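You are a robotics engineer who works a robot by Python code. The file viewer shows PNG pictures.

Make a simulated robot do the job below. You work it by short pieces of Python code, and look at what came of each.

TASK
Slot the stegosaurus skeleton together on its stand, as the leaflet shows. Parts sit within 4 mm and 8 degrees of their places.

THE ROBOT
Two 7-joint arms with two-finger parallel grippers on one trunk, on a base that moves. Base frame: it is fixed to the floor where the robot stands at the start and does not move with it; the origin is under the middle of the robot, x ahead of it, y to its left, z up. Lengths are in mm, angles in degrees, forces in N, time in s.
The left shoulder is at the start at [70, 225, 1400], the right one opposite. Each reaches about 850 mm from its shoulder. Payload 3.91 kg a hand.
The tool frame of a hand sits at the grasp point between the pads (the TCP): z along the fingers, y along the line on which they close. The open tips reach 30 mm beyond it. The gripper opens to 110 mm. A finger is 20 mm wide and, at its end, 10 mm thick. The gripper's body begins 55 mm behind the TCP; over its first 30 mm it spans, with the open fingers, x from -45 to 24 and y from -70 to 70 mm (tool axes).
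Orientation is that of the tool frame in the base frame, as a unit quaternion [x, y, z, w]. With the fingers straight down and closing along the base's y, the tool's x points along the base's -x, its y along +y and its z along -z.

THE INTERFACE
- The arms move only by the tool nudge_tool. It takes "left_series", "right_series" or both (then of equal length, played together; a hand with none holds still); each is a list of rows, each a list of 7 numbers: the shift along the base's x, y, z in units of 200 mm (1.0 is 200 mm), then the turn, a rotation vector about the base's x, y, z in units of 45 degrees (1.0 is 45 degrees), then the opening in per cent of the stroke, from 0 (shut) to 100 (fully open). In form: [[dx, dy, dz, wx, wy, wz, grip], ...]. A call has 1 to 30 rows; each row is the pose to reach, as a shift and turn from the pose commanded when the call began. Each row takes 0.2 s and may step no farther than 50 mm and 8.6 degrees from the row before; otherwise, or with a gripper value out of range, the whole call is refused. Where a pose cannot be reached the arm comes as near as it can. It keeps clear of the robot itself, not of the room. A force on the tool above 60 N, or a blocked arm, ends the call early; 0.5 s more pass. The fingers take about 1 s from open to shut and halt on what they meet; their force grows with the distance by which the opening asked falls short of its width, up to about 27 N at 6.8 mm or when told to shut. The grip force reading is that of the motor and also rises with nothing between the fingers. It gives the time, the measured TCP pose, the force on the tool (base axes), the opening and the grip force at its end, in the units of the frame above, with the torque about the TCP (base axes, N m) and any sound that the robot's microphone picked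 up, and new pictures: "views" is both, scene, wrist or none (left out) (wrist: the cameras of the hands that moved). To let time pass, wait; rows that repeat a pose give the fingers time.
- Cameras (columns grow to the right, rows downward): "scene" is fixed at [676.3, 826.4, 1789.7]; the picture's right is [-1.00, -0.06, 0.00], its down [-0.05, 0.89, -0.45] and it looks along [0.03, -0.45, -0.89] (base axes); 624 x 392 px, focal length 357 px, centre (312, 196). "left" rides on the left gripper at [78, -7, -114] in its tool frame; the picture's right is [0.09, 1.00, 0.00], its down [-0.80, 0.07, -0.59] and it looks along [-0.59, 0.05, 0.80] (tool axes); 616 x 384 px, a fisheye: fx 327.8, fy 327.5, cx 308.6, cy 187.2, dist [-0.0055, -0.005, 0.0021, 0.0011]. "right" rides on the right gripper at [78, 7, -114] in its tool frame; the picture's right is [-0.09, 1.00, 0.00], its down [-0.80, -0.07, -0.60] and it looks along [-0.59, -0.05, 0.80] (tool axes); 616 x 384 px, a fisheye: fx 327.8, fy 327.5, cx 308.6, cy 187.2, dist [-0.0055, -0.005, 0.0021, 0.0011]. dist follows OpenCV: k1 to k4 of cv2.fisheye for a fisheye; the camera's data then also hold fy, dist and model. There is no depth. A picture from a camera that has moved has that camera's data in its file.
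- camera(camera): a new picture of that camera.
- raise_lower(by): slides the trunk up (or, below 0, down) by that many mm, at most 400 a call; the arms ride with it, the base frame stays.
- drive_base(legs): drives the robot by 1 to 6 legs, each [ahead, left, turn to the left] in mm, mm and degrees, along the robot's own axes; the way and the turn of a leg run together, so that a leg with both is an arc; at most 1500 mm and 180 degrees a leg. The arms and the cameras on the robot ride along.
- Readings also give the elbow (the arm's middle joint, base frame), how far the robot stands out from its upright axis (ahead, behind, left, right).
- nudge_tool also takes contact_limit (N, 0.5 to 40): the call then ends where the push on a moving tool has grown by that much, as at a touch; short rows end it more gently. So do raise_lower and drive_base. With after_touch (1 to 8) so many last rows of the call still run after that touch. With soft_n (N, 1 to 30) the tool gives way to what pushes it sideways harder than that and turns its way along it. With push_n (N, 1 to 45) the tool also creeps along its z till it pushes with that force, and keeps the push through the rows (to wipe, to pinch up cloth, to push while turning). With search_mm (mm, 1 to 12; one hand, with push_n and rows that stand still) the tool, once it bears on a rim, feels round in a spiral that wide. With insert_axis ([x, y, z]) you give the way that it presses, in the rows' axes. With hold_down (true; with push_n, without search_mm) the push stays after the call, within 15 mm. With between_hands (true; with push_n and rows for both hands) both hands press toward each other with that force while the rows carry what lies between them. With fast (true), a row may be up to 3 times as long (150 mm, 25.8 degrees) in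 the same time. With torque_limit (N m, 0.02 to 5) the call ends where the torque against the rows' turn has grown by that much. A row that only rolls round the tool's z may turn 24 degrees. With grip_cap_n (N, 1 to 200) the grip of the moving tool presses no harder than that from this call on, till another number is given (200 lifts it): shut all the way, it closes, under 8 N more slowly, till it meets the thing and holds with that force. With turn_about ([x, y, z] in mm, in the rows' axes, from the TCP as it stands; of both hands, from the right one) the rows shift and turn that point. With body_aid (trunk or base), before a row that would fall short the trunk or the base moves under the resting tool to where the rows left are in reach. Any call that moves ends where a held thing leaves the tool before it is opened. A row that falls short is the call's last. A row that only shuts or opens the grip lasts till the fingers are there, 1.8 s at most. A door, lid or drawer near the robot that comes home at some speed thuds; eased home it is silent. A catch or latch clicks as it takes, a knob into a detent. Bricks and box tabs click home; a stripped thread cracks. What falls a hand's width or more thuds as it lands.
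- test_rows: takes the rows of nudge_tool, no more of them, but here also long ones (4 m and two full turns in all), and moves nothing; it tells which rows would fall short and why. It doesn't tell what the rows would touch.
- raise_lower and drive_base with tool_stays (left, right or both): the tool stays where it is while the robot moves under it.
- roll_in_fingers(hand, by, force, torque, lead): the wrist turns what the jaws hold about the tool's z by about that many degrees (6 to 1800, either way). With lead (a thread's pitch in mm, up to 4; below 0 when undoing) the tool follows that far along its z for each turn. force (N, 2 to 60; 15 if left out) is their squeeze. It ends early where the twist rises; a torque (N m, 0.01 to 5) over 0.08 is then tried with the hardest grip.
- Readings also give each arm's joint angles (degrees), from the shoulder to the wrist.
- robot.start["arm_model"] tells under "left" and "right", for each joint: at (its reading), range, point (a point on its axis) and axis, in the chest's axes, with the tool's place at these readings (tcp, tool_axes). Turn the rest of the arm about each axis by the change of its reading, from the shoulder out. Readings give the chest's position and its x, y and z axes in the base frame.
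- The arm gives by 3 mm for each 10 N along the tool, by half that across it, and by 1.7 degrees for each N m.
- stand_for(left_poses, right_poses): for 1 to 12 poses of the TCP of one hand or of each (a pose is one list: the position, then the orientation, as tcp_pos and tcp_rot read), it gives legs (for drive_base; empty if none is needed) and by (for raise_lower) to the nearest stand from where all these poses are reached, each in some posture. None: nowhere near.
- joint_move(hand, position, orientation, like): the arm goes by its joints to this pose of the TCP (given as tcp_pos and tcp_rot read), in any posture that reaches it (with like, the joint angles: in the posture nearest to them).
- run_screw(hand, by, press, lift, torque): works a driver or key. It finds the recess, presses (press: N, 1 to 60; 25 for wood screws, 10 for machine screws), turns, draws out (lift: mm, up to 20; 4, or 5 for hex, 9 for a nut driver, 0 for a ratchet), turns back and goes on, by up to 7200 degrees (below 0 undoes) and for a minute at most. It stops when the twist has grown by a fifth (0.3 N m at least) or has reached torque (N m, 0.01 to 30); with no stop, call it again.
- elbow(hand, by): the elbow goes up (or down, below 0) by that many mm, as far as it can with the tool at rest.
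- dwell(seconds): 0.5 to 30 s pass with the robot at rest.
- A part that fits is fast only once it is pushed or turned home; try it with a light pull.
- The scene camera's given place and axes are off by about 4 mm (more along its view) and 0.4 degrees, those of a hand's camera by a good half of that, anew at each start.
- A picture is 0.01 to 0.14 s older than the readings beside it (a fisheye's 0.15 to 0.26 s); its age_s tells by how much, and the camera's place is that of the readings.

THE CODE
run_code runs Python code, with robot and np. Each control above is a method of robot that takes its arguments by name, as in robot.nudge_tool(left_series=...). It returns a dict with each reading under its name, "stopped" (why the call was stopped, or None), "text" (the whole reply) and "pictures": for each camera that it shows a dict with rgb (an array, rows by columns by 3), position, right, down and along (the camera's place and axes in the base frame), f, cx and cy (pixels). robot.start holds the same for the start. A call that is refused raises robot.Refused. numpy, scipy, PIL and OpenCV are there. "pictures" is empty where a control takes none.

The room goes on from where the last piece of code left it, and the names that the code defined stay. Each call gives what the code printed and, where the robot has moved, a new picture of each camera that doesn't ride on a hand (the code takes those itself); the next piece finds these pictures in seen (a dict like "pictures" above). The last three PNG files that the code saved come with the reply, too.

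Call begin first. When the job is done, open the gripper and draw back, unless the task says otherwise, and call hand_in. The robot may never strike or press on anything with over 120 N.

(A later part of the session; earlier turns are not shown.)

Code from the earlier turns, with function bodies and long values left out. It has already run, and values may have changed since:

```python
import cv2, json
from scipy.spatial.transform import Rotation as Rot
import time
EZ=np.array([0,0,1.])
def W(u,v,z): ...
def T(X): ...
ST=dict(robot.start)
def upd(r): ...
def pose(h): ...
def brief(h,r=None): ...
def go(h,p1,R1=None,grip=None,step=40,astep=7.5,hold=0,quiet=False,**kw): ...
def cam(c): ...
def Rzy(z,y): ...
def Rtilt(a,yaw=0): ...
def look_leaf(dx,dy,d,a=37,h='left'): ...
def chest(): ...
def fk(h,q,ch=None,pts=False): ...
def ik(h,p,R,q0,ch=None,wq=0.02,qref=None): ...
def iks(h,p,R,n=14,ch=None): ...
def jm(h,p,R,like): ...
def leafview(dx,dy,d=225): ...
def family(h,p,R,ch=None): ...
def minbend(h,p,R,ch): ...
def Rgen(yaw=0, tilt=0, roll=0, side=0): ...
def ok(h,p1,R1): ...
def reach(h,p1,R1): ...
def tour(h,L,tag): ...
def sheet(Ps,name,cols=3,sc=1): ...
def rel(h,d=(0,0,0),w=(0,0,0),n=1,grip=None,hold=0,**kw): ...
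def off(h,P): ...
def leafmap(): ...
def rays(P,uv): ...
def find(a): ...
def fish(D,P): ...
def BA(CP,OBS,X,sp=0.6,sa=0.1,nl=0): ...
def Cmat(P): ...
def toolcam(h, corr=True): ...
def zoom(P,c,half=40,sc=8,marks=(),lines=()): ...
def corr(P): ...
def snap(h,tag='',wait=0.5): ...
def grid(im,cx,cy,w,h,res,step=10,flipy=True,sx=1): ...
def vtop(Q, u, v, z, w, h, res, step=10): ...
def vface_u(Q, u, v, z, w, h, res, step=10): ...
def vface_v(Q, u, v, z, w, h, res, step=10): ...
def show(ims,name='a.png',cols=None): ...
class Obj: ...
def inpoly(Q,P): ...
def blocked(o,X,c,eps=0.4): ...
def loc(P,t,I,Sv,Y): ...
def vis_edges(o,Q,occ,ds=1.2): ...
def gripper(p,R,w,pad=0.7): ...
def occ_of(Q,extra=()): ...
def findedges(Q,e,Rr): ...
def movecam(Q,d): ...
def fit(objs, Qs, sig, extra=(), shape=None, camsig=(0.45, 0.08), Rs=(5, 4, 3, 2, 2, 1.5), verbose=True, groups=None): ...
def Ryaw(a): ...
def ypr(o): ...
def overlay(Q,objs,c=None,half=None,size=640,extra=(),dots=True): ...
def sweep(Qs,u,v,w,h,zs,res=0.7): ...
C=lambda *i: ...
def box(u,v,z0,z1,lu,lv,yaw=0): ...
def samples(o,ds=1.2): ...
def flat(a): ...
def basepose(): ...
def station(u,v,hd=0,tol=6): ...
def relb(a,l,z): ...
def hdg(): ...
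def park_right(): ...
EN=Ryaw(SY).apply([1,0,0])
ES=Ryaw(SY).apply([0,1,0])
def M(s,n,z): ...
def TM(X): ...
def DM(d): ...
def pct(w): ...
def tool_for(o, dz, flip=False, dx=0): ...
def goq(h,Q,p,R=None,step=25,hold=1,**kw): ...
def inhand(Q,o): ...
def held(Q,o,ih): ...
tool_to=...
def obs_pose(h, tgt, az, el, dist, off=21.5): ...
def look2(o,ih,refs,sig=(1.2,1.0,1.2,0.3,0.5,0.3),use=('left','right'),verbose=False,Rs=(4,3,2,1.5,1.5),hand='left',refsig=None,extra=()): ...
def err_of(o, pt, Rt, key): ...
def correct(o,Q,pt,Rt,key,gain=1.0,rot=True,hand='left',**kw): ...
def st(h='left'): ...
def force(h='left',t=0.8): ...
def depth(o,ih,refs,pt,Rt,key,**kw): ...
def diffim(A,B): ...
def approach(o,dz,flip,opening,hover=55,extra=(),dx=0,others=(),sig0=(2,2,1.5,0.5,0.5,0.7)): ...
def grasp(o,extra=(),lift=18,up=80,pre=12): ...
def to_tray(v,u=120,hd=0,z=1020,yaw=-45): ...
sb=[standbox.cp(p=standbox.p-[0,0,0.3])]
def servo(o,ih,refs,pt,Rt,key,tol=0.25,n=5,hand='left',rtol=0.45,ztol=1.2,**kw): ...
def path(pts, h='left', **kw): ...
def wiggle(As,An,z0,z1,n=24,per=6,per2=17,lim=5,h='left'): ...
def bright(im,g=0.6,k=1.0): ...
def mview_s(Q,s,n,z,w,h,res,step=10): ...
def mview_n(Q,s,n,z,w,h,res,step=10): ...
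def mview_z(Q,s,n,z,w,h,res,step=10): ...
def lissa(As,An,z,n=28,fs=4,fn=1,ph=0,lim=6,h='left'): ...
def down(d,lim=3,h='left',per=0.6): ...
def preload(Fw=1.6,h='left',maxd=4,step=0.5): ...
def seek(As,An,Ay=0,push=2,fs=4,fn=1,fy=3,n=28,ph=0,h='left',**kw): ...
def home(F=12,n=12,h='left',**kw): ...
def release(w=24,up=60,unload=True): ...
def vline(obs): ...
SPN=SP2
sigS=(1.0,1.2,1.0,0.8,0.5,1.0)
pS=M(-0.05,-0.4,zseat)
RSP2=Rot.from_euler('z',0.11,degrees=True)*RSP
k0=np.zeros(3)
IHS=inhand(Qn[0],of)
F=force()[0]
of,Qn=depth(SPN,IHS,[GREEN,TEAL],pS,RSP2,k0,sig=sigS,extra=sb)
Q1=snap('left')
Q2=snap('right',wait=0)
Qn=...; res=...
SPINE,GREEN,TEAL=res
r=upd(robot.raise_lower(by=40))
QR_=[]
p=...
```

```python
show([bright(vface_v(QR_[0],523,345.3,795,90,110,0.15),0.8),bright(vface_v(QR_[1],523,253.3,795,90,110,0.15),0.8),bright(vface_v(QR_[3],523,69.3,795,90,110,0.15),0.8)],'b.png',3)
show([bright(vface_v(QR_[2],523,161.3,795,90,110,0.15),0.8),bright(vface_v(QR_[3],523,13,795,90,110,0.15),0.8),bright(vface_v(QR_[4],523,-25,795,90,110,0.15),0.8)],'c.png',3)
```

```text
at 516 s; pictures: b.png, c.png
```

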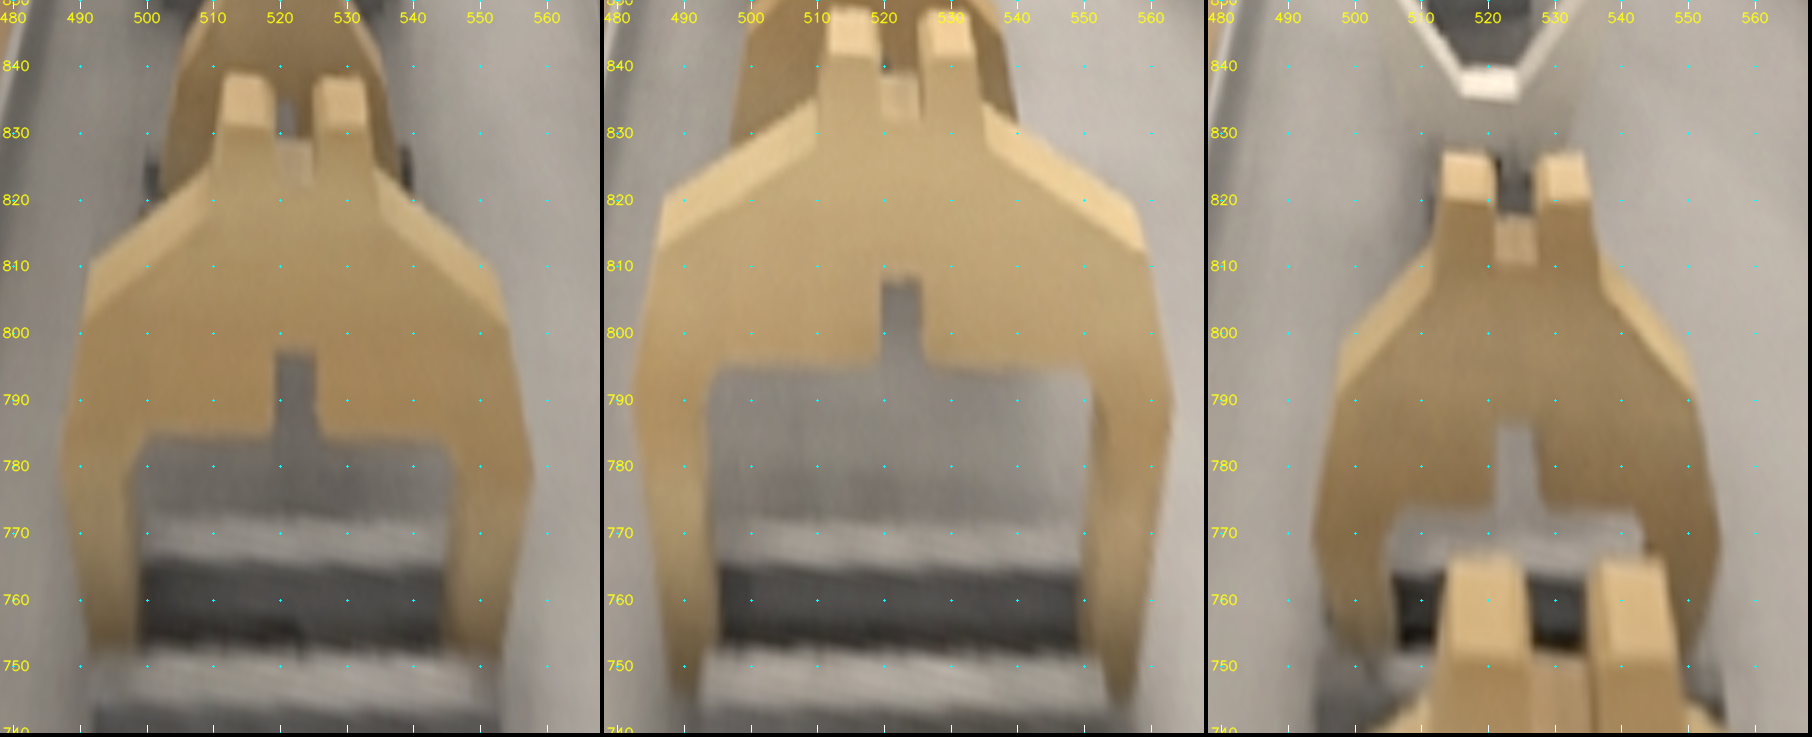

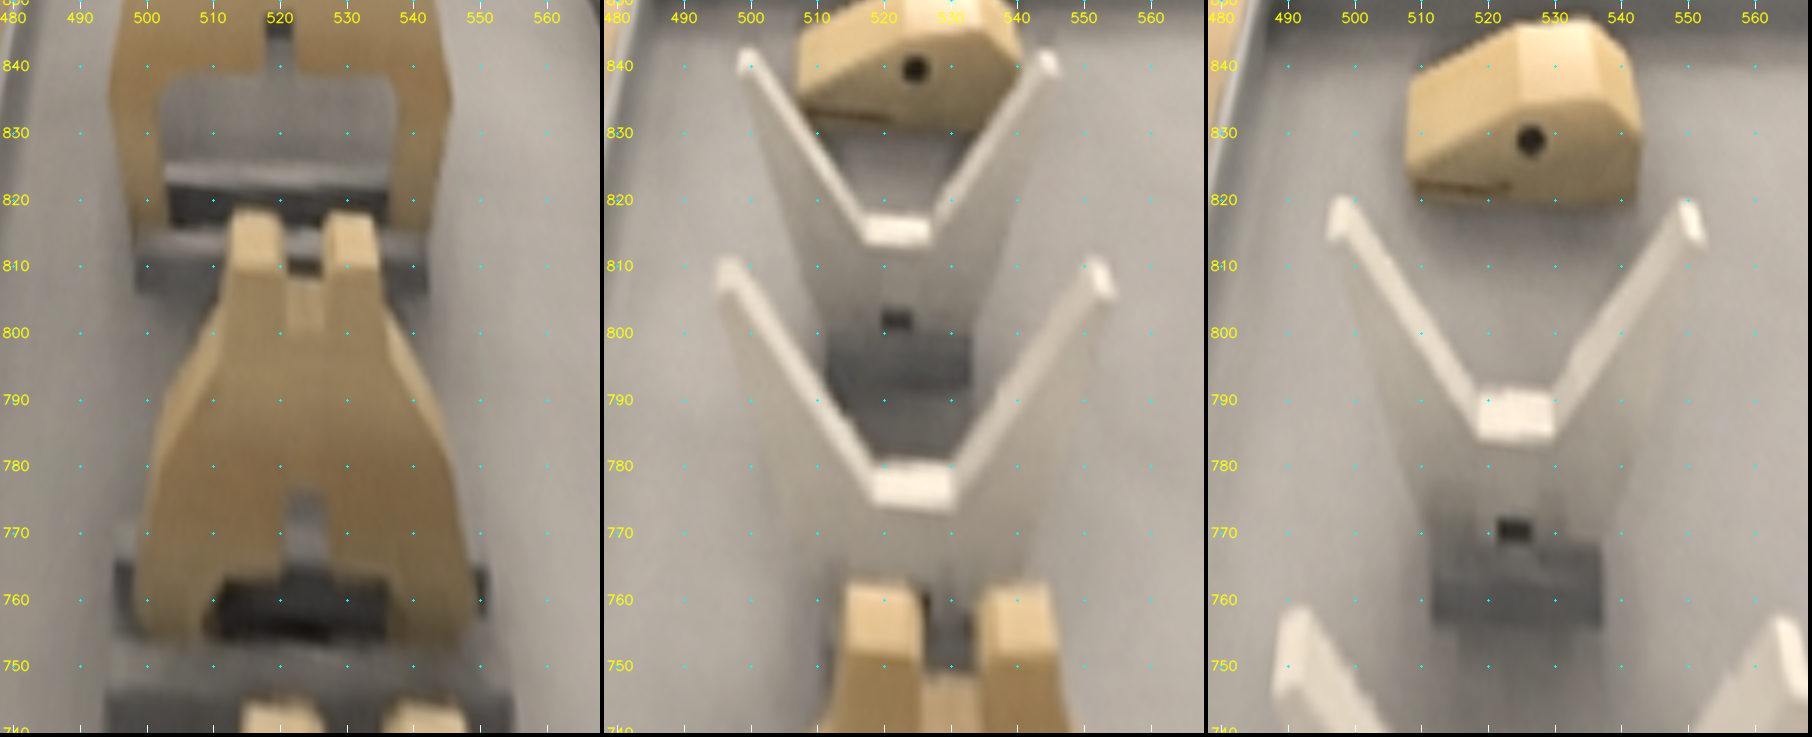

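```python
def ribhalf(k):
    w=5*k; H=[93.5,83,72.5,62][k]
    return [(3.2,-9.5),(3.2,0),(10.7,0),(12.7,-14),(36.3-w,-29),(40.4-w,-52.5),(35.5-w,-H),(28.5-w,-H),(30-w,-52.5),(27.7-w,-46.7),(3.2,-46.7),(3.2,-33.8)]
RIBS=[]
for v,k in [(342.5,1),(296.5,3),(250.5,0),(204.5,2),(158.5,3),(112.5,1),(66.5,2)]:
    RIBS.append(Obj('rib%d_%s'%(int(v),'ABCD'[k]),half=ribhalf(k),t=5.7,p=W(522.3+(342-v)*0.007,v,748+[93.5,83,72.5,62][k]),R=Ryaw(0.5)))
rrails=[box(523,T(o.p)[1],740,759,56,14) for o in RIBS]
Qs=QR_[:4]+QR_[6:]
t0=time.time()
R1,Qn=fit(RIBS,Qs,{o.name:[1.5,1.5,1.5,0.5,0.3,0.7] for o in RIBS},extra=rrails,Rs=(5,4,3,2),verbose=False)
R2,Qn=fit(R1,Qs,{o.name:[1,1,0.5,0.5,0.3,0.7] for o in RIBS},extra=rrails,Rs=(3,2,1.5),shape={o.name:(0.35,0.1) for o in RIBS})
for o in R2: print(o.name,o.half.round(1).tolist())
print(time.time()-t0)
show([overlay(Qn[i],R2,c=(308,110),half=120,size=750,extra=rrails) for i in (1,5)],'a.png')
show([bright(vface_v(QR_[3],524,10.2,785,90,90,0.15),0.8),bright(vface_v(QR_[4],524,-33.7,785,90,90,0.15),0.8),bright(vface_v(QR_[5],524,-83,775,90,90,0.15),0.8)],'c.png',3)
```

```text
fit n 10489 rms 0.33 cam moves [1.  0.7 0.6 0.3 1.1 0.5 0.8]
   rib342_B T [521.61 341.66 831.96] ypr [ 0.38  0.06 -0.12] d [-0.01  0.19 -0.12 -0.02  0.    0.04] sd [0.2  0.21 0.23 0.13 0.12 0.13] t 5.7
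   rib296_D T [521.97 295.82 810.06] ypr [ 0.47  0.04 -0.08] d [ 0.04  0.11 -0.2   0.04  0.02  0.07] sd [0.2  0.2  0.25 0.2  0.17 0.27] t 5.78
   rib250_A T [522.44 250.12 842.68] ypr [ 0.5  -0.   -0.12] d [ 0.04 -0.   -0.15  0.03  0.04  0.02] sd [0.18 0.19 0.2  0.09 0.08 0.08] t 5.7
   rib204_C T [522.86 204.19 820.81] ypr [0.37 0.05 0.17] d [ 0.08 -0.12 -0.25  0.04  0.06 -0.01] sd [0.19 0.2  0.21 0.13 0.12 0.15] t 5.78
   rib158_D T [523.22 158.5  809.98] ypr [ 0.5  -0.04 -0.07] d [ 0.06 -0.22 -0.22  0.01  0.08 -0.1 ] sd [0.2  0.21 0.23 0.15 0.14 0.23] t 5.79
   rib112_B T [523.66 112.78 831.8 ] ypr [0.49 0.   0.02] d [ 0.04 -0.36 -0.21  0.09 -0.01 -0.01] sd [0.2  0.22 0.22 0.11 0.09 0.11] t 5.68
   rib66_C T [524.05  67.05 820.84] ypr [ 0.42 -0.06 -0.07] d [ 0.04 -0.45 -0.22 -0.06 -0.   -0.12] sd [0.22 0.26 0.26 0.17 0.14 0.17] t 5.77
rib342_B [[3.3, -9.6], [3.2, -0.1], [10.9, 0.1], [12.9, -13.9], [31.6, -29.4], [35.7, -52.3], [30.3, -82.9], [23.6, -83.0], [25.4, -52.6], [22.5, -46.7], [3.3, -46.6], [3.2, -33.8]]
rib296_D [[3.2, -9.5], [3.4, -0.1], [10.9, 0.1], [12.9, -14.0], [21.5, -29.0], [25.7, -52.4], [20.5, -62.0], [13.5, -62.0], [15.0, -52.5], [12.6, -46.8], [3.3, -46.7], [3.2, -33.8]]
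rib250_A [[3.2, -9.7], [3.3, 0.0], [10.9, 0.1], [12.9, -13.8], [36.6, -29.4], [40.6, -52.3], [35.1, -93.5], [28.4, -93.5], [30.6, -52.7], [27.4, -46.6], [3.3, -46.6], [3.1, -33.7]]
rib204_C [[3.1, -9.7], [3.4, -0.1], [10.9, 0.2], [12.9, -13.8], [26.6, -29.2], [30.6, -52.3], [25.4, -72.5], [18.6, -72.5], [20.3, -52.5], [17.6, -46.8], [3.3, -46.8], [3.2, -33.7]]
rib158_D [[3.1, -9.6], [3.4, -0.2], [10.9, 0.1], [12.8, -13.9], [21.5, -29.1], [25.8, -52.4], [20.5, -62.0], [13.5, -62.0], [14.9, -52.5], [12.5, -46.8], [3.3, -46.6], [3.2, -33.7]]
rib112_B [[3.2, -9.6], [3.3, -0.1], [10.9, 0.1], [12.9, -13.8], [31.6, -29.4], [35.6, -52.3], [30.2, -82.9], [23.6, -83.0], [25.3, -52.6], [22.4, -46.6], [3.3, -46.7], [3.1, -33.8]]
rib66_C [[3.3, -9.6], [3.3, -0.1], [10.8, 0.1], [12.8, -14.0], [26.5, -29.2], [30.6, -52.4], [25.5, -72.5], [18.6, -72.5], [20.2, -52.5], [17.6, -46.7], [3.3, -46.7], [3.2, -33.8]]
30.643304347991943
at 516 s; pictures: a.png, c.png
```

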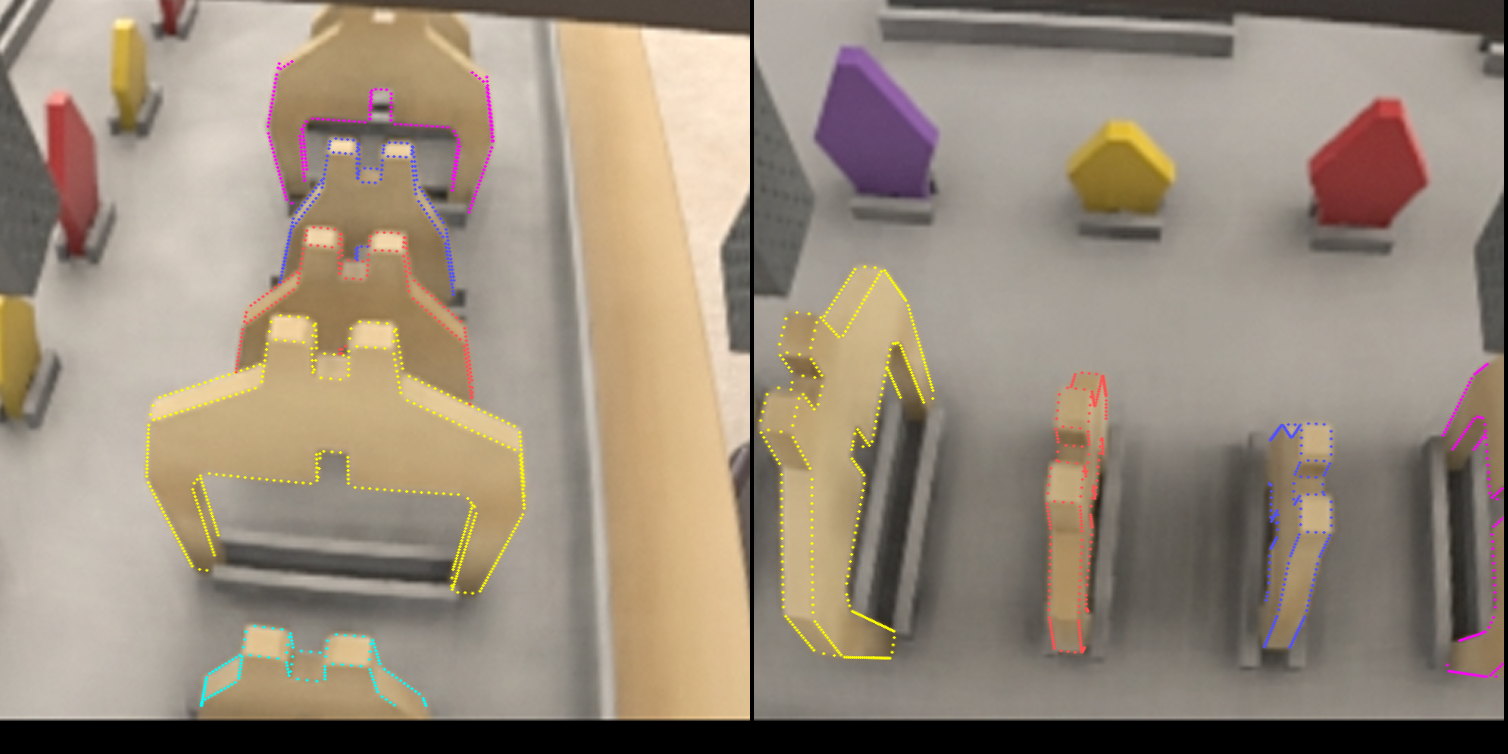

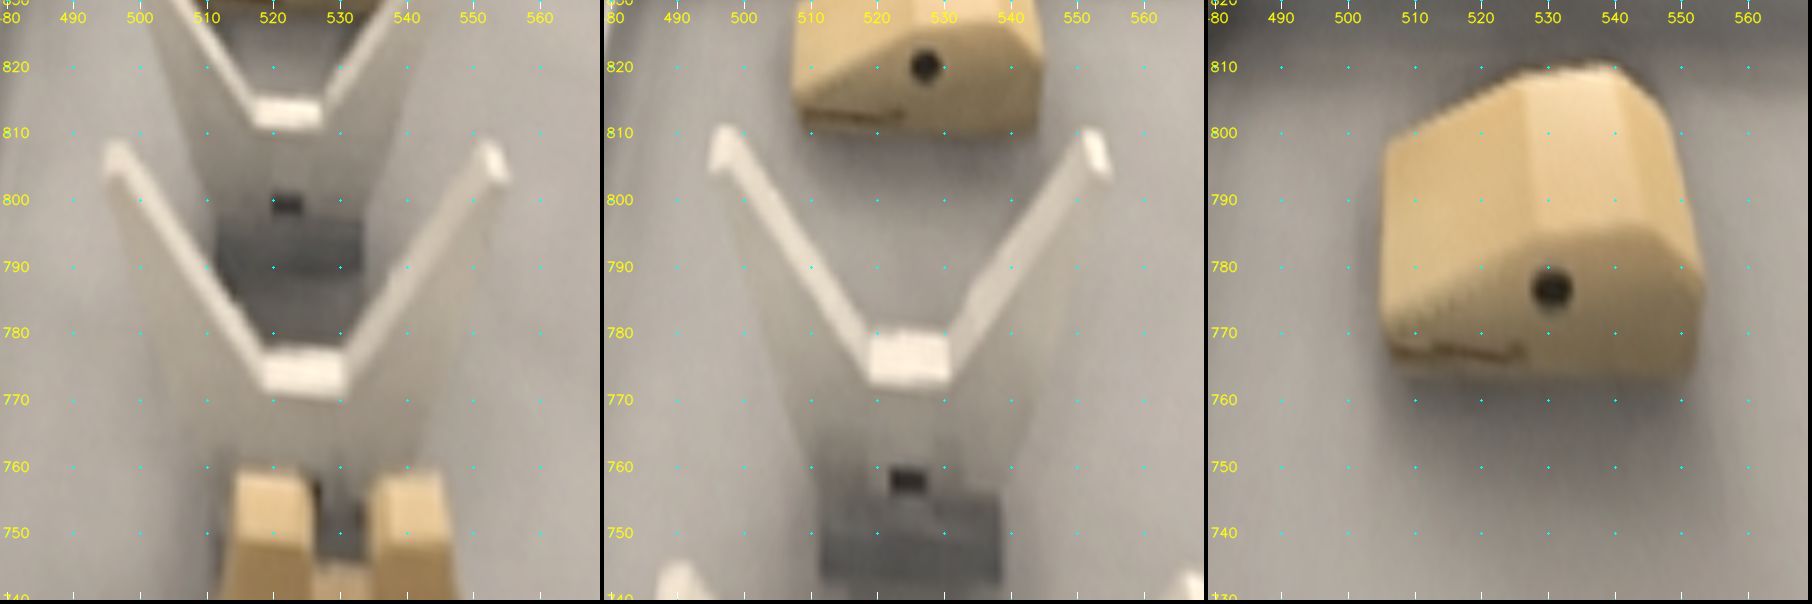

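```python
RB={o.name:o for o in R2}
NOTCH={1:(94.55,-5.3),2:(56.7,11.1),3:(18.9,22.25),4:(-18.75,28.6),5:(-56.55,26.95),6:(-94.6,18.15),7:(-132.55,4.65),8:(-208.25,-20.7),9:(-242.3,-24.65)}
INTRAY=dict(RB); PLACED={}
def tray_pick_rib(name,dz):
    o=INTRAY[name]; v=T(o.p)[1]
    others=[x for k,x in INTRAY.items() if k!=name]
    return approach(o,dz,False,22,hover=40,extra=rrails,others=others,sig0=(1.2,1.5,1,0.3,0.3,0.5))
g=tray_pick_rib('rib250_A',11)
```

```text
fit n 461 rms 0.46 cam moves [0.]
   rib250_A T [521.68 250.24 842.18] ypr [ 0.16 -0.04 -0.09] d [-0.76  0.13 -0.5   0.03 -0.04 -0.33] sd [0.43 0.1  0.76 0.19 0.24 0.17] t 5.7
inhand [ 1.94 -0.22  9.86] [  0.1  179.97   0.08]
inhand [ 0.03 -0.06 12.48] [ -0.1  179.91   0.04]
inhand [-1.13  0.4  11.83] [  0.09 179.89   0.01]
F [ 0.16  0.24 -0.05]
at 524 s; pictures: scene, a.png
```

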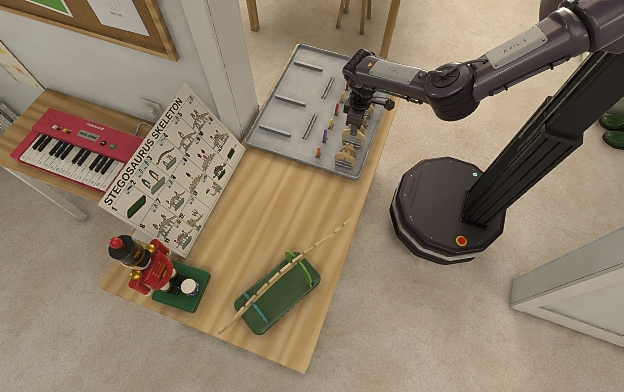

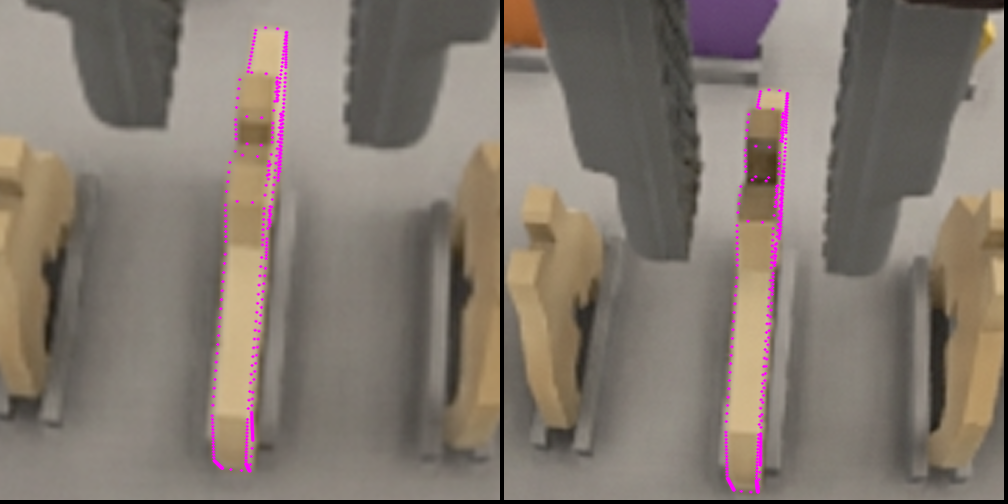

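```python
def clean_ih(ih,y=0.25):
    R0=Rot.from_rotvec(np.round(ih[1].as_rotvec()/np.pi)*np.pi)
    d=(ih[1]*R0.inv()).as_rotvec(); d[[0,2]]=0
    return (np.array([ih[0][0],y,ih[0][2]]),Rot.from_rotvec(d)*R0)
def carry(u,v,z=1055,yaw=-30):
    p=pose('left')[0]
    go('left',[p[0],p[1],max(p[2],980)],quiet=True)
    go('left',relb(510,150,z),Rgen(yaw),quiet=True)
    station(u,v,0)
def rib_tgt(sp,k,up=0,drop=33.75):
    x,z=NOTCH[k]; ex=sp.R.apply([1,0,0]); ex[2]=0; ex/=np.linalg.norm(ex)
    ez=(sp.R*Rot.from_euler('y',0.45,degrees=True)).apply([0,0,1]); 
    Rr=sp.R*Rot.from_euler('y',0.45,degrees=True)*Rot.from_euler('z',-90,degrees=True)
    return sp.w([x,0,z])+ez*drop+[0,0,up],Rr
print(DM(rib_tgt(SPINE,4)[1].apply([0,0,1])),DM(rib_tgt(SPINE,4)[1].apply([1,0,0])))
def servo2(o,ih,ref,others,tf,key,tol=0.3,n=4,rtol=0.6,ztol=1.2,occ=(),refsig=(0.6,0.6,0.4,0.3,0.15,0.15),sig=(1.2,0.8,1.2,0.3,0.6,0.3),osig=(0.5,0.5,0.3,0.7,0.7,0.7),Rs=(4,3,2,1.5,1.5)):
    for i in range(n+1):
        rs={x.name:list(osig) for x in others}; rs[ref.name]=list(refsig)
        of,Qn,rf=look2(o,ih,[ref]+list(others),sig=sig,refsig=rs,extra=list(occ)+sb,Rs=Rs); pt,Rt=tf(rf[0])
        e,w=err_of(of,pt,Rt,key); ih2=inhand(Qn[0],of)
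        print('err',e,'rot',w,'ih',ih2[0])
        tl=np.broadcast_to(tol,2); rt=np.broadcast_to(rtol,3)
        if ((np.abs(e[:2])<tl).all() and abs(e[2])<ztol and (np.abs(w)<rt).all()) or i==n: break
        wc=np.where(np.abs(w)>rt,-(w-np.sign(w)*0.25),0); wv=wc[0]*ES+wc[1]*EN+wc[2]*EZ
        ec=-np.where(np.abs(e)>1.5,e-np.sign(e)*0.45,e*0.7); ec[:2]*=np.abs(e[:2])>tl*0.6
        if abs(e[2])<ztol*0.6: ec[2]=0
        k=of.w(key); d=ec[0]*ES+ec[1]*EN+ec[2]*EZ+Rot.from_rotvec(np.radians(wv)).apply(Qn[0]['pt']-k)-(Qn[0]['pt']-k)
        r=rel('left',d,wv,max(2,int(np.ceil(max(np.linalg.norm(d)/4,np.linalg.norm(wv)/2)))),hold=1,contact_limit=3)
        if r['stopped']: print('  touched')
    return of,Qn,rf,e
def views(of,Qn,rf,occ=(),name='a.png',half=(70,70),size=600,key=(0,0,-30)):
    show([overlay(q,[of]+list(rf),c=of.w(key),half=h,size=size,extra=list(occ)+sb) for q,h in zip(Qn,half)],name)
def observe(tgt,az=90,el=38,d=290,off=24,via=True):
    po,Ro=obs_pose('right',tgt,az,el,d,off)
    o,t=reach('right',po,Ro)
    if not o: print('obs:',t[:200])
    go('right',po,Ro,hold=2,quiet=True); print('observer TM',TM(pose('right')[0]))
rib=INTRAY.pop('rib250_A'); IH=clean_ih(g[1]); print(IH[0],np.degrees(IH[1].as_rotvec()))
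if grasp(rib,up=100):
    carry(70,570)
    pt,Rt=rib_tgt(SPINE,4); p,R=tool_to(pt+[0,0,40],Rt,IH)
    go('left',[p[0],p[1],1055],R,quiet=True); go('left',p,R,step=12,hold=2,contact_limit=4)
    observe(pt+[0,0,-15],az=88,el=35,d=310)
    key=np.array([0,0,-40.])
    of,Qn,rf,e=servo2(rib,IH,SPINE,[GREEN,TEAL],lambda sp:rib_tgt(sp,4,30),key,n=0)
    views(of,Qn,rf,half=(110,110),size=800)
```

```text
[-0. -0.  1.] [-0.  1.  0.]
[-1.13  0.25 11.83] [  0.   179.89   0.  ]
closed 5.4 26.2 [-0.25  0.04  0.28]
lift None [0.1, -0.5, 0.0]
base [ 72.88 565.66] -0.4
left T [546.61 799.73 991.4 ] z [ 0.01 -0.01 -1.  ] y [ 0.46  0.89 -0.  ] F [ 0.13 -0.07 -0.4 ] w 5.4 gf 27.3 J [  87   45 -115   94  -62   -4  112] stop None
   err 2.4 0.5
right T [ 547.71  671.45 1045.6 ] z [ 0.02  0.52 -0.86] y [-1.    0.04 -0.  ] F [ 0.18 -0.57  0.2 ] w 110.1 gf 0.1 J [ 72  17 -92  84 -52  -3  63] stop None
   err 5.0 0.2
observer TM [-132.78   55.92 1045.6 ]
err [ 1.41 -4.54 10.57] rot [-0.33 -0.21 -0.08] ih [-0.49  0.26 11.55]
at 544 s; pictures: scene, a.png
```

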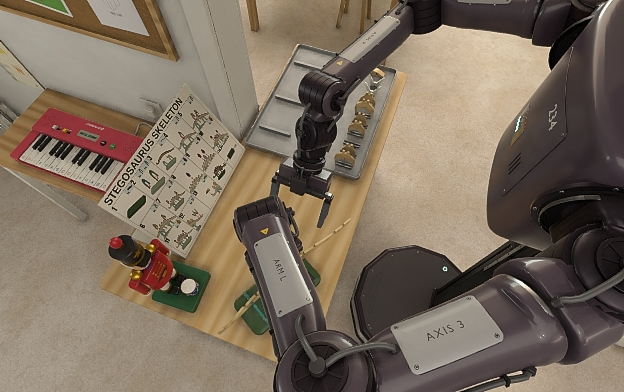

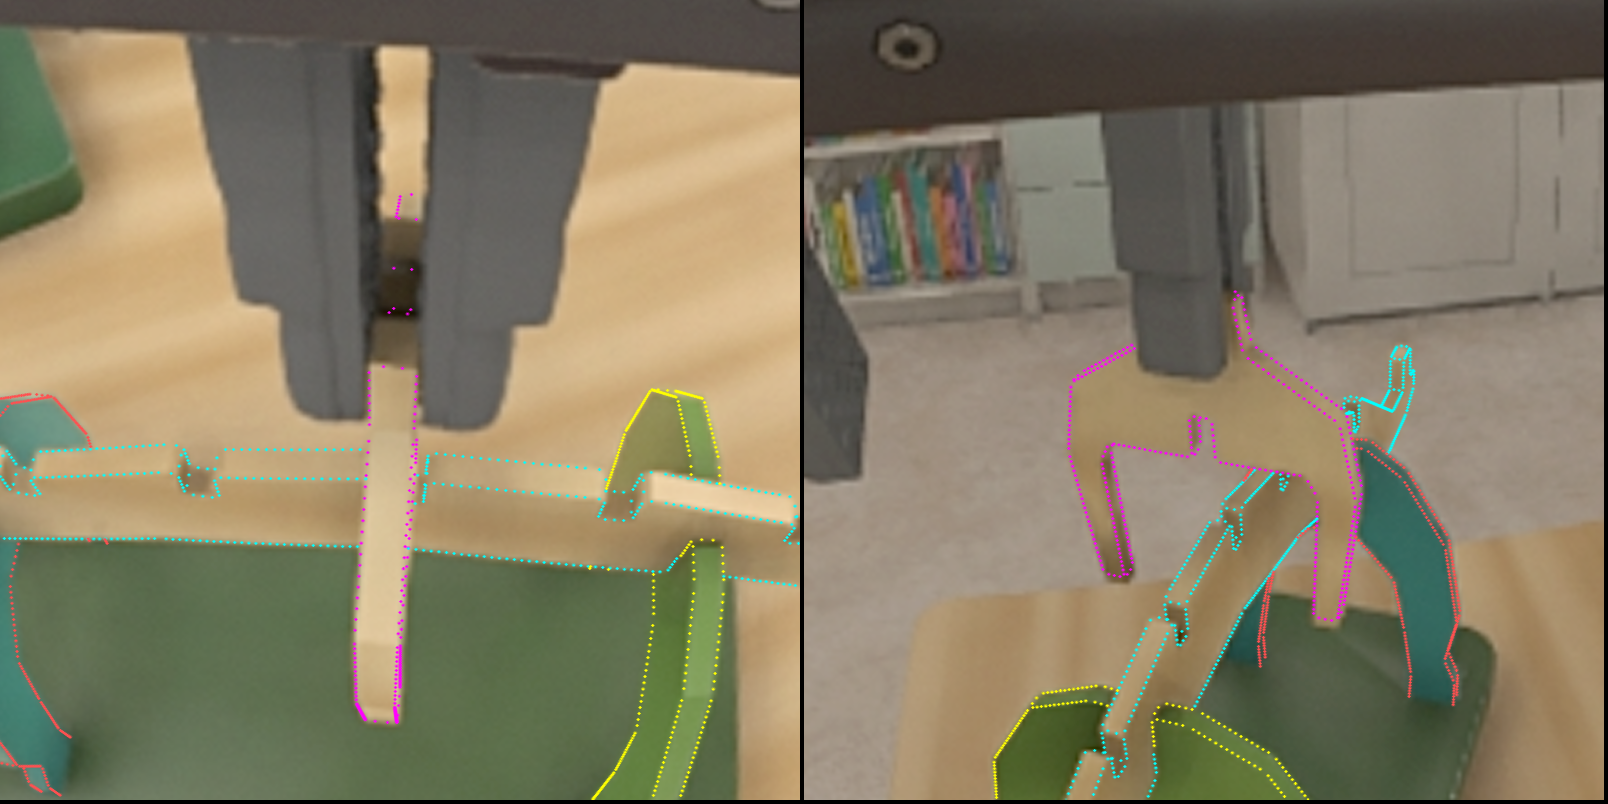

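```python
for o in list(INTRAY.values())+[rib]: o.half[6:8,1]-=1.5
observe(pt+[0,0,-15],az=88,el=27,d=320)
IH=(np.array([-0.55,0.25,11.55]),IH[1])
tf=lambda up:(lambda sp:rib_tgt(sp,4,up))
of,Qn,rf,e=servo2(rib,IH,SPINE,[GREEN,TEAL],tf(25.5),key,n=5)
force(); st()
okk=down(17,lim=2); st()
of,Qn,rf,e=servo2(rib,IH,SPINE,[GREEN,TEAL],tf(0),key,n=0)
views(of,Qn,rf,half=(80,80),size=700)
```

```text
observer TM [-152.39   73.63 1030.8 ]
err [ 1.11 -4.39 15.29] rot [-0.46 -0.21 -0.08] ih [-0.48  0.27 11.61]
err [-0.9   2.31  1.3 ] rot [-0.41 -0.24 -0.15] ih [-0.48  0.25 11.43]
err [-0.2  -0.1  -0.88] rot [-0.45 -0.22 -0.11] ih [-0.51  0.26 11.55]
  TM [-19.69  -1.83 976.4 ] F [-0.28  0.24  0.44] Tq [-0.03 -0.01 -0.01] w 5.4 stop None 
  TM [-18.78  -1.9  962.1 ] F [-0.57  0.14  0.9 ] Tq [-0.01  0.01 -0.01] w 5.4 stop None 
err [-0.74 -0.28 10.32] rot [-0.33 -0.19 -0.16] ih [-0.49  0.25 11.49]
at 557 s; pictures: scene, a.png
```

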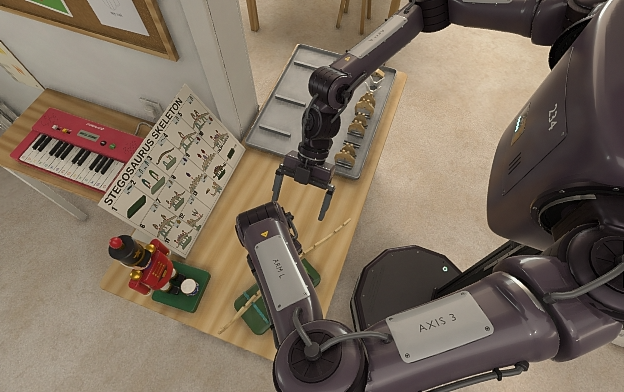

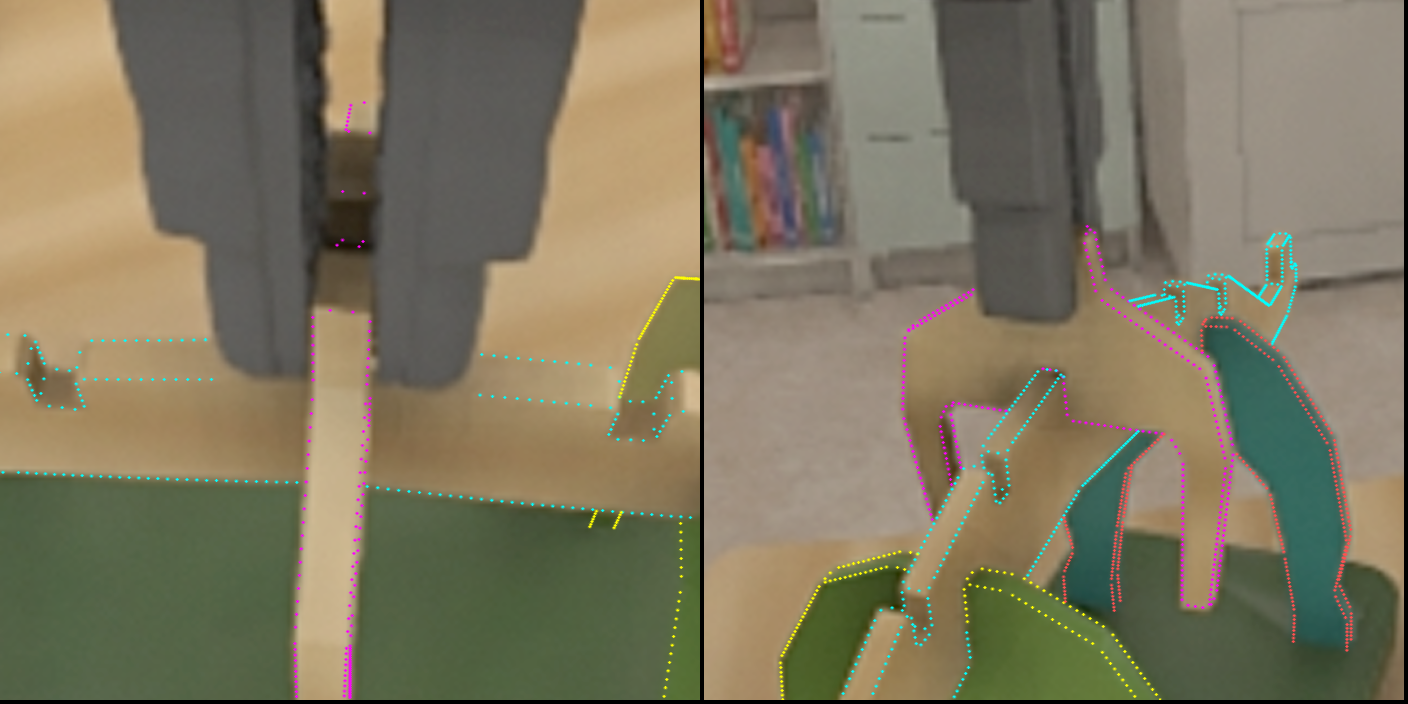

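```python
path([(0.3,0.1,0)]*2)
r=seek(0.9,0.0,0,push=1.5,fs=2,n=16)
of,Qn,rf,e=servo2(rib,IH,SPINE,[GREEN,TEAL],tf(0),key,n=0)
```

```text
TM [-18.99  -1.4  950.7 ] F [ 0.64 -0.35  0.2 ] Tq [-0.01  0.01 -0.02] w 5.4 stop None 
err [ 0.03  0.03 -0.01] rot [-0.45 -0.2  -0.18] ih [-0.49  0.24 11.48]
at 562 s; pictures: scene
```

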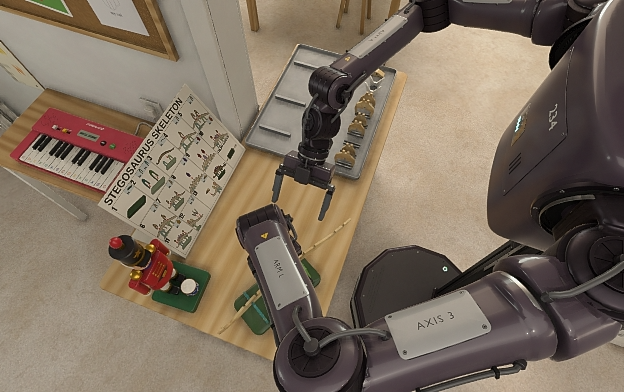

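```python
home(6,n=8)
def check(o,ref,others,occ=(),tf=None,key=(0,0,-30),half=(80,80),size=600,name='b.png'):
    Q1=snap('left'); Q2=snap('right',wait=0); Q2['occ']=gripper(Q1['pt'],Q1['Rt'],Q1['grip'])
    sg={x.name:[0.5,0.5,0.3,0.7,0.7,0.7] for x in others}; sg[ref.name]=[0.6,0.6,0.4,0.3,0.15,0.15]; sg[o.name]=[1,1,1,1.5,1.5,1.5]
    res,Qn=fit([o,ref]+list(others),[Q1,Q2],sg,extra=list(occ)+sb,camsig=(0.7,0.12),verbose=False)
    if tf: print('final err',*err_of(res[0],*tf(res[1]),np.array(key,float)))
    print('ref',TM(res[1].p),ypr(res[1]))
    views(res[0],Qn,res[1:],occ,name,half,size,key); return res
release(w=17,up=45)
res=check(of,SPINE,[GREEN,TEAL],tf=tf(0)); PLACED[4]=res[0]
```

```text
TM [-19.27  -1.26 950.5 ] F [ 0.22 -1.06  6.9 ] Tq [ 0.07 -0.01  0.01] w 5.4 stop None 
  TM [-19.2   -1.19 950.5 ] F [-0.29 -1.64  7.27] Tq [ 0.08  0.01 -0.01] w 5.4 stop None 
  TM [-17.58   0.3  951.4 ] F [-0.    0.16 -0.09] Tq [-0.01 -0.01 -0.01] w 17.4 stop None 
final err [ 0.22  0.01 -0.09] [-0.06 -0.22 -0.21]
ref [ -0.13  -0.08 877.72] [62.63 -0.43 -0.06]
at 571 s; pictures: scene, b.png
```

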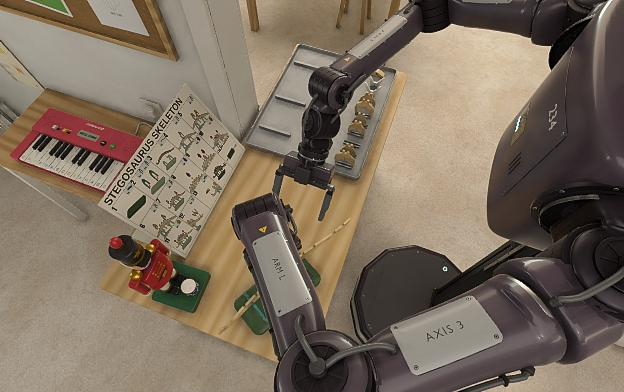

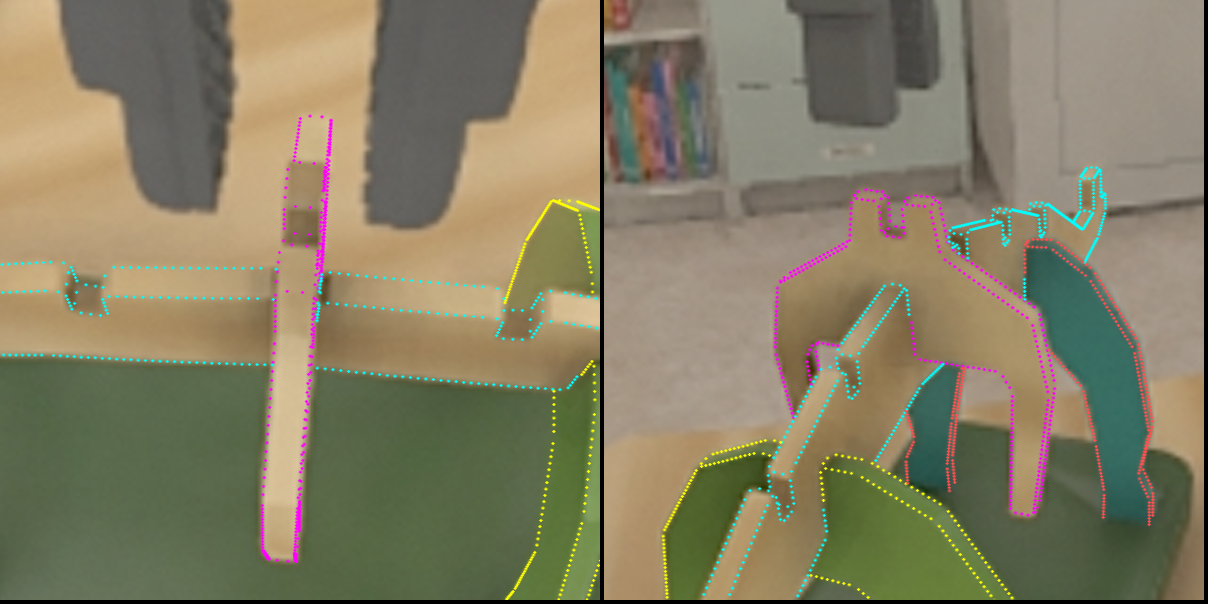

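```python
TIPS={1:12.5,2:15,3:17.5,5:19,6:16,7:13.8}
def near(k): return [PLACED[j] for j in (k-1,k+1) if j in PLACED]
def far(k): return [o for j,o in PLACED.items() if j not in (k-1,k+1)]
def fetch_rib(name,k):
    global rib,IH
    v=T(INTRAY[name].p)[1]
    to_tray(v-190,u=35,z=1040,yaw=-20)
    g=tray_pick_rib(name,30-TIPS[k])
    if g is None or abs(g[1][0][1])>1.0 or abs(g[1][0][0])>2.5 or abs(g[1][0][2]-30+TIPS[k])>2: print('CHECK'); return False
    rib=INTRAY.pop(name); IH=clean_ih(g[1])
    return grasp(rib,up=100) and ST['left_grip_width']>4.5
def bring_rib(k,az=88,el=27,d=320):
    global of,Qn,rf,e,IH,tf,key
    pt,Rt=rib_tgt(SPINE,k); u,v,_=T(pt)
    carry(min(115,u-478),v-235)
    p,R=tool_to(pt+[0,0,40],Rt,IH)
    go('left',[p[0],p[1],1055],R,quiet=True); go('left',p+[0,0,30],R,quiet=True); r=go('left',p,R,step=6,hold=2,contact_limit=3,quiet=True)
    observe(pt+[0,0,-15],az=az,el=el,d=d)
    key=np.array([0,0,-40.]); tf=lambda up:(lambda sp:rib_tgt(sp,k,up))
    of,Qn,rf,e=servo2(rib,IH,SPINE,[GREEN,TEAL]+near(k),tf(31),key,n=1,occ=far(k),tol=0.8)
    IH=inhand(Qn[0],of)
    of,Qn,rf,e=servo2(rib,IH,SPINE,[GREEN,TEAL]+near(k),tf(25.5),key,n=4,occ=far(k),tol=0.35)
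    views(of,Qn,rf,far(k),'a.png',half=(80,80),size=600)
def meas(k):
    global of,Qn,rf,e
    of,Qn,rf,e=servo2(rib,IH,SPINE,[GREEN,TEAL]+near(k),tf(0),key,n=0,occ=far(k)); return e
def insert_rib(k):
    e=meas(k)
    for it in range(7):
        if e[2]<0.9: return True
        down(min(e[2]+1.0,17),lim=2); e=meas(k)
        if e[2]<0.9: return True
        F=force()[0]
        if min(abs(e[2]-9.5),abs(e[2]-13),abs(e[2]-22.5))>1.8: continue
        path([(-0.4*e[0],-0.4*e[1],0)]*2)
        As,An=(0.9,0) if e[2]<11.3 else ((0.3,0.9) if e[2]<17 else (0.9,0.9))
        seek(As,An,0,push=1.5,fs=2,fn=2 if As<0.5 else 1,n=16); e=meas(k)
    return e[2]<0.9
def finish_rib(k,F=6):
    if F: home(F,n=8)
    release(w=15,up=45)
    res=check(of,SPINE,[GREEN,TEAL]+near(k),occ=far(k),tf=tf(0)); PLACED[k]=res[0]
if fetch_rib('rib342_B',3): bring_rib(3)
```

```text
left T [ 585.06  759.33 1041.5 ] z [-0.  0. -1.] y [0.34 0.94 0.  ] F [-0.25  0.13  0.2 ] w 17.4 gf 0.1 J [  89   37 -109   88  -71    0  121] stop None
   err 3.4 0.2
base [ 36.58 155.62] -0.1
left T [520.3  341.79 887.4 ] z [-0. -0. -1.] y [-0.  1. -0.] F [ 0.05 -0.51  0.4 ] w 22.3 gf 0.1 J [  70   31 -111   74  -56   -8  134] stop None
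   err 3.2 0.2
fit n 381 rms 0.65 cam moves [0.]
   rib342_B T [521.22 342.2  831.77] ypr [ 0.43 -0.08 -0.22] d [-0.38  0.54 -0.19 -0.1  -0.14  0.04] sd [0.41 0.11 0.82 0.22 0.24 0.23] t 5.7
inhand [3.31 0.24 9.42] [   1.89 -179.82    1.69]
inhand [-0.89  0.15 14.01] [  0.67 179.99  -0.54]
inhand [ 0.22 -0.55 12.11] [   2.62 -179.94    1.5 ]
F [-0.06 -0.25  0.14]
closed 5.5 26.9 [-0.31 -0.24 -0.27]
lift None [0.3, 0.0, -0.9]
base [ 87.88 597.88] 0.1
observer TM [-117.95   72.04 1025.  ]
err [-0.18 -1.33  9.14] rot [-0.51 -0.15 -0.16] ih [-0.52  0.22 12.36]
err [-1.05  1.04  1.14] rot [-0.37 -0.17 -0.24] ih [-0.69  0.21 12.56]
err [-1.04  0.92  6.57] rot [-0.34 -0.2  -0.31] ih [-0.68  0.2  12.56]
err [-1.01 -0.92  0.15] rot [-0.48 -0.14 -0.26] ih [-0.47  0.23 12.37]
err [-0.01  0.77  0.06] rot [-0.34 -0.16 -0.3 ] ih [-0.69  0.23 12.52]
err [-0.15  0.06  0.16] rot [-0.37 -0.15 -0.26] ih [-0.6   0.22 12.41]
at 617 s; pictures: scene, a.png
```

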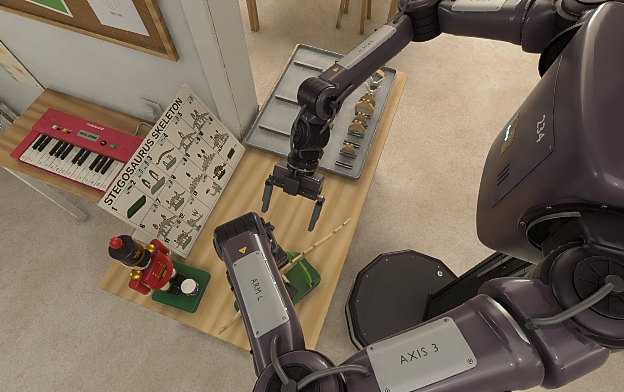

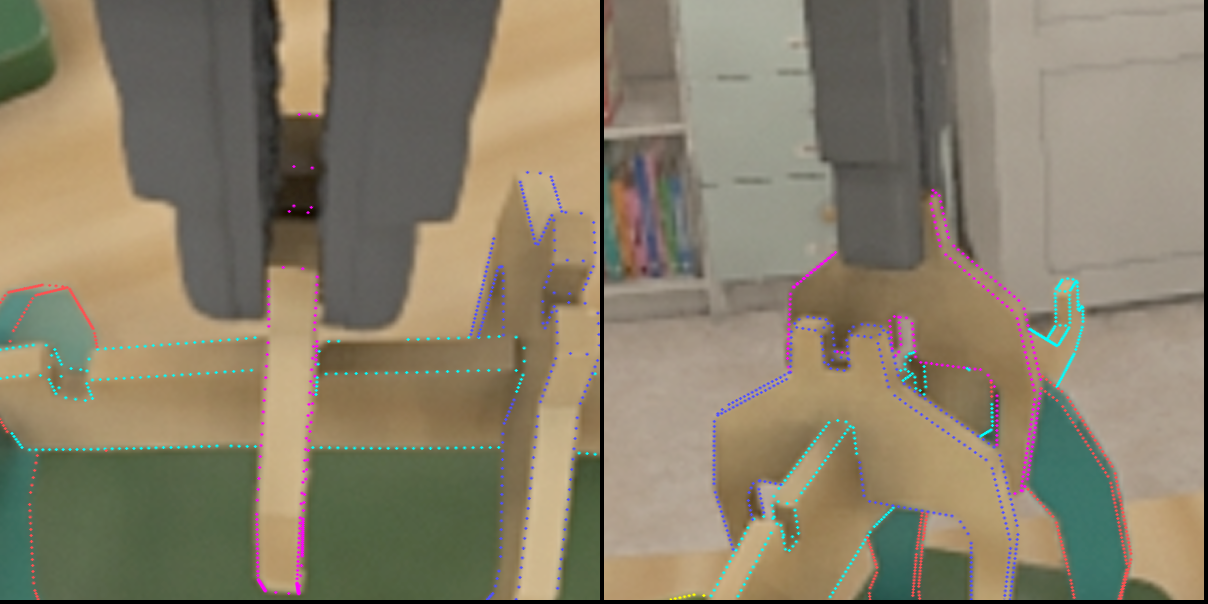

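```python
if insert_rib(3): finish_rib(3)
else: views(of,Qn,rf,far(3),'a.png')
```

```text
err [-0.19  0.12 25.66] rot [-0.38 -0.14 -0.27] ih [-0.59  0.22 12.39]
err [-0.06  0.04  8.09] rot [-0.28 -0.05 -0.25] ih [-0.62  0.24 12.54]
  TM [ 18.06  -0.5  946.  ] F [0.  0.  2.2] Tq [-0.    0.01 -0.02] w 5.5 stop None 
err [-0.07  0.2  -0.24] rot [-0.09 -0.07 -0.38] ih [-0.65  0.23 12.58]
  TM [ 18.48  -0.22 945.9 ] F [0.14 0.28 5.2 ] Tq [ 0.02 -0.02  0.02] w 5.5 stop None 
  TM [ 18.41  -0.29 945.9 ] F [ 0.12 -0.32  4.82] Tq [ 0.04  0.02 -0.04] w 5.5 stop None 
  TM [ 17.78  -1.21 946.  ] F [-0.16 -0.4  -0.07] Tq [-0.01 -0.01  0.01] w 15.4 stop None 
final err [ 0.2   0.02 -0.22] [-0.12  0.14 -0.15]
ref [ -0.19  -0.22 877.74] [62.7  -0.4   0.01]
at 639 s; pictures: scene, b.png
```

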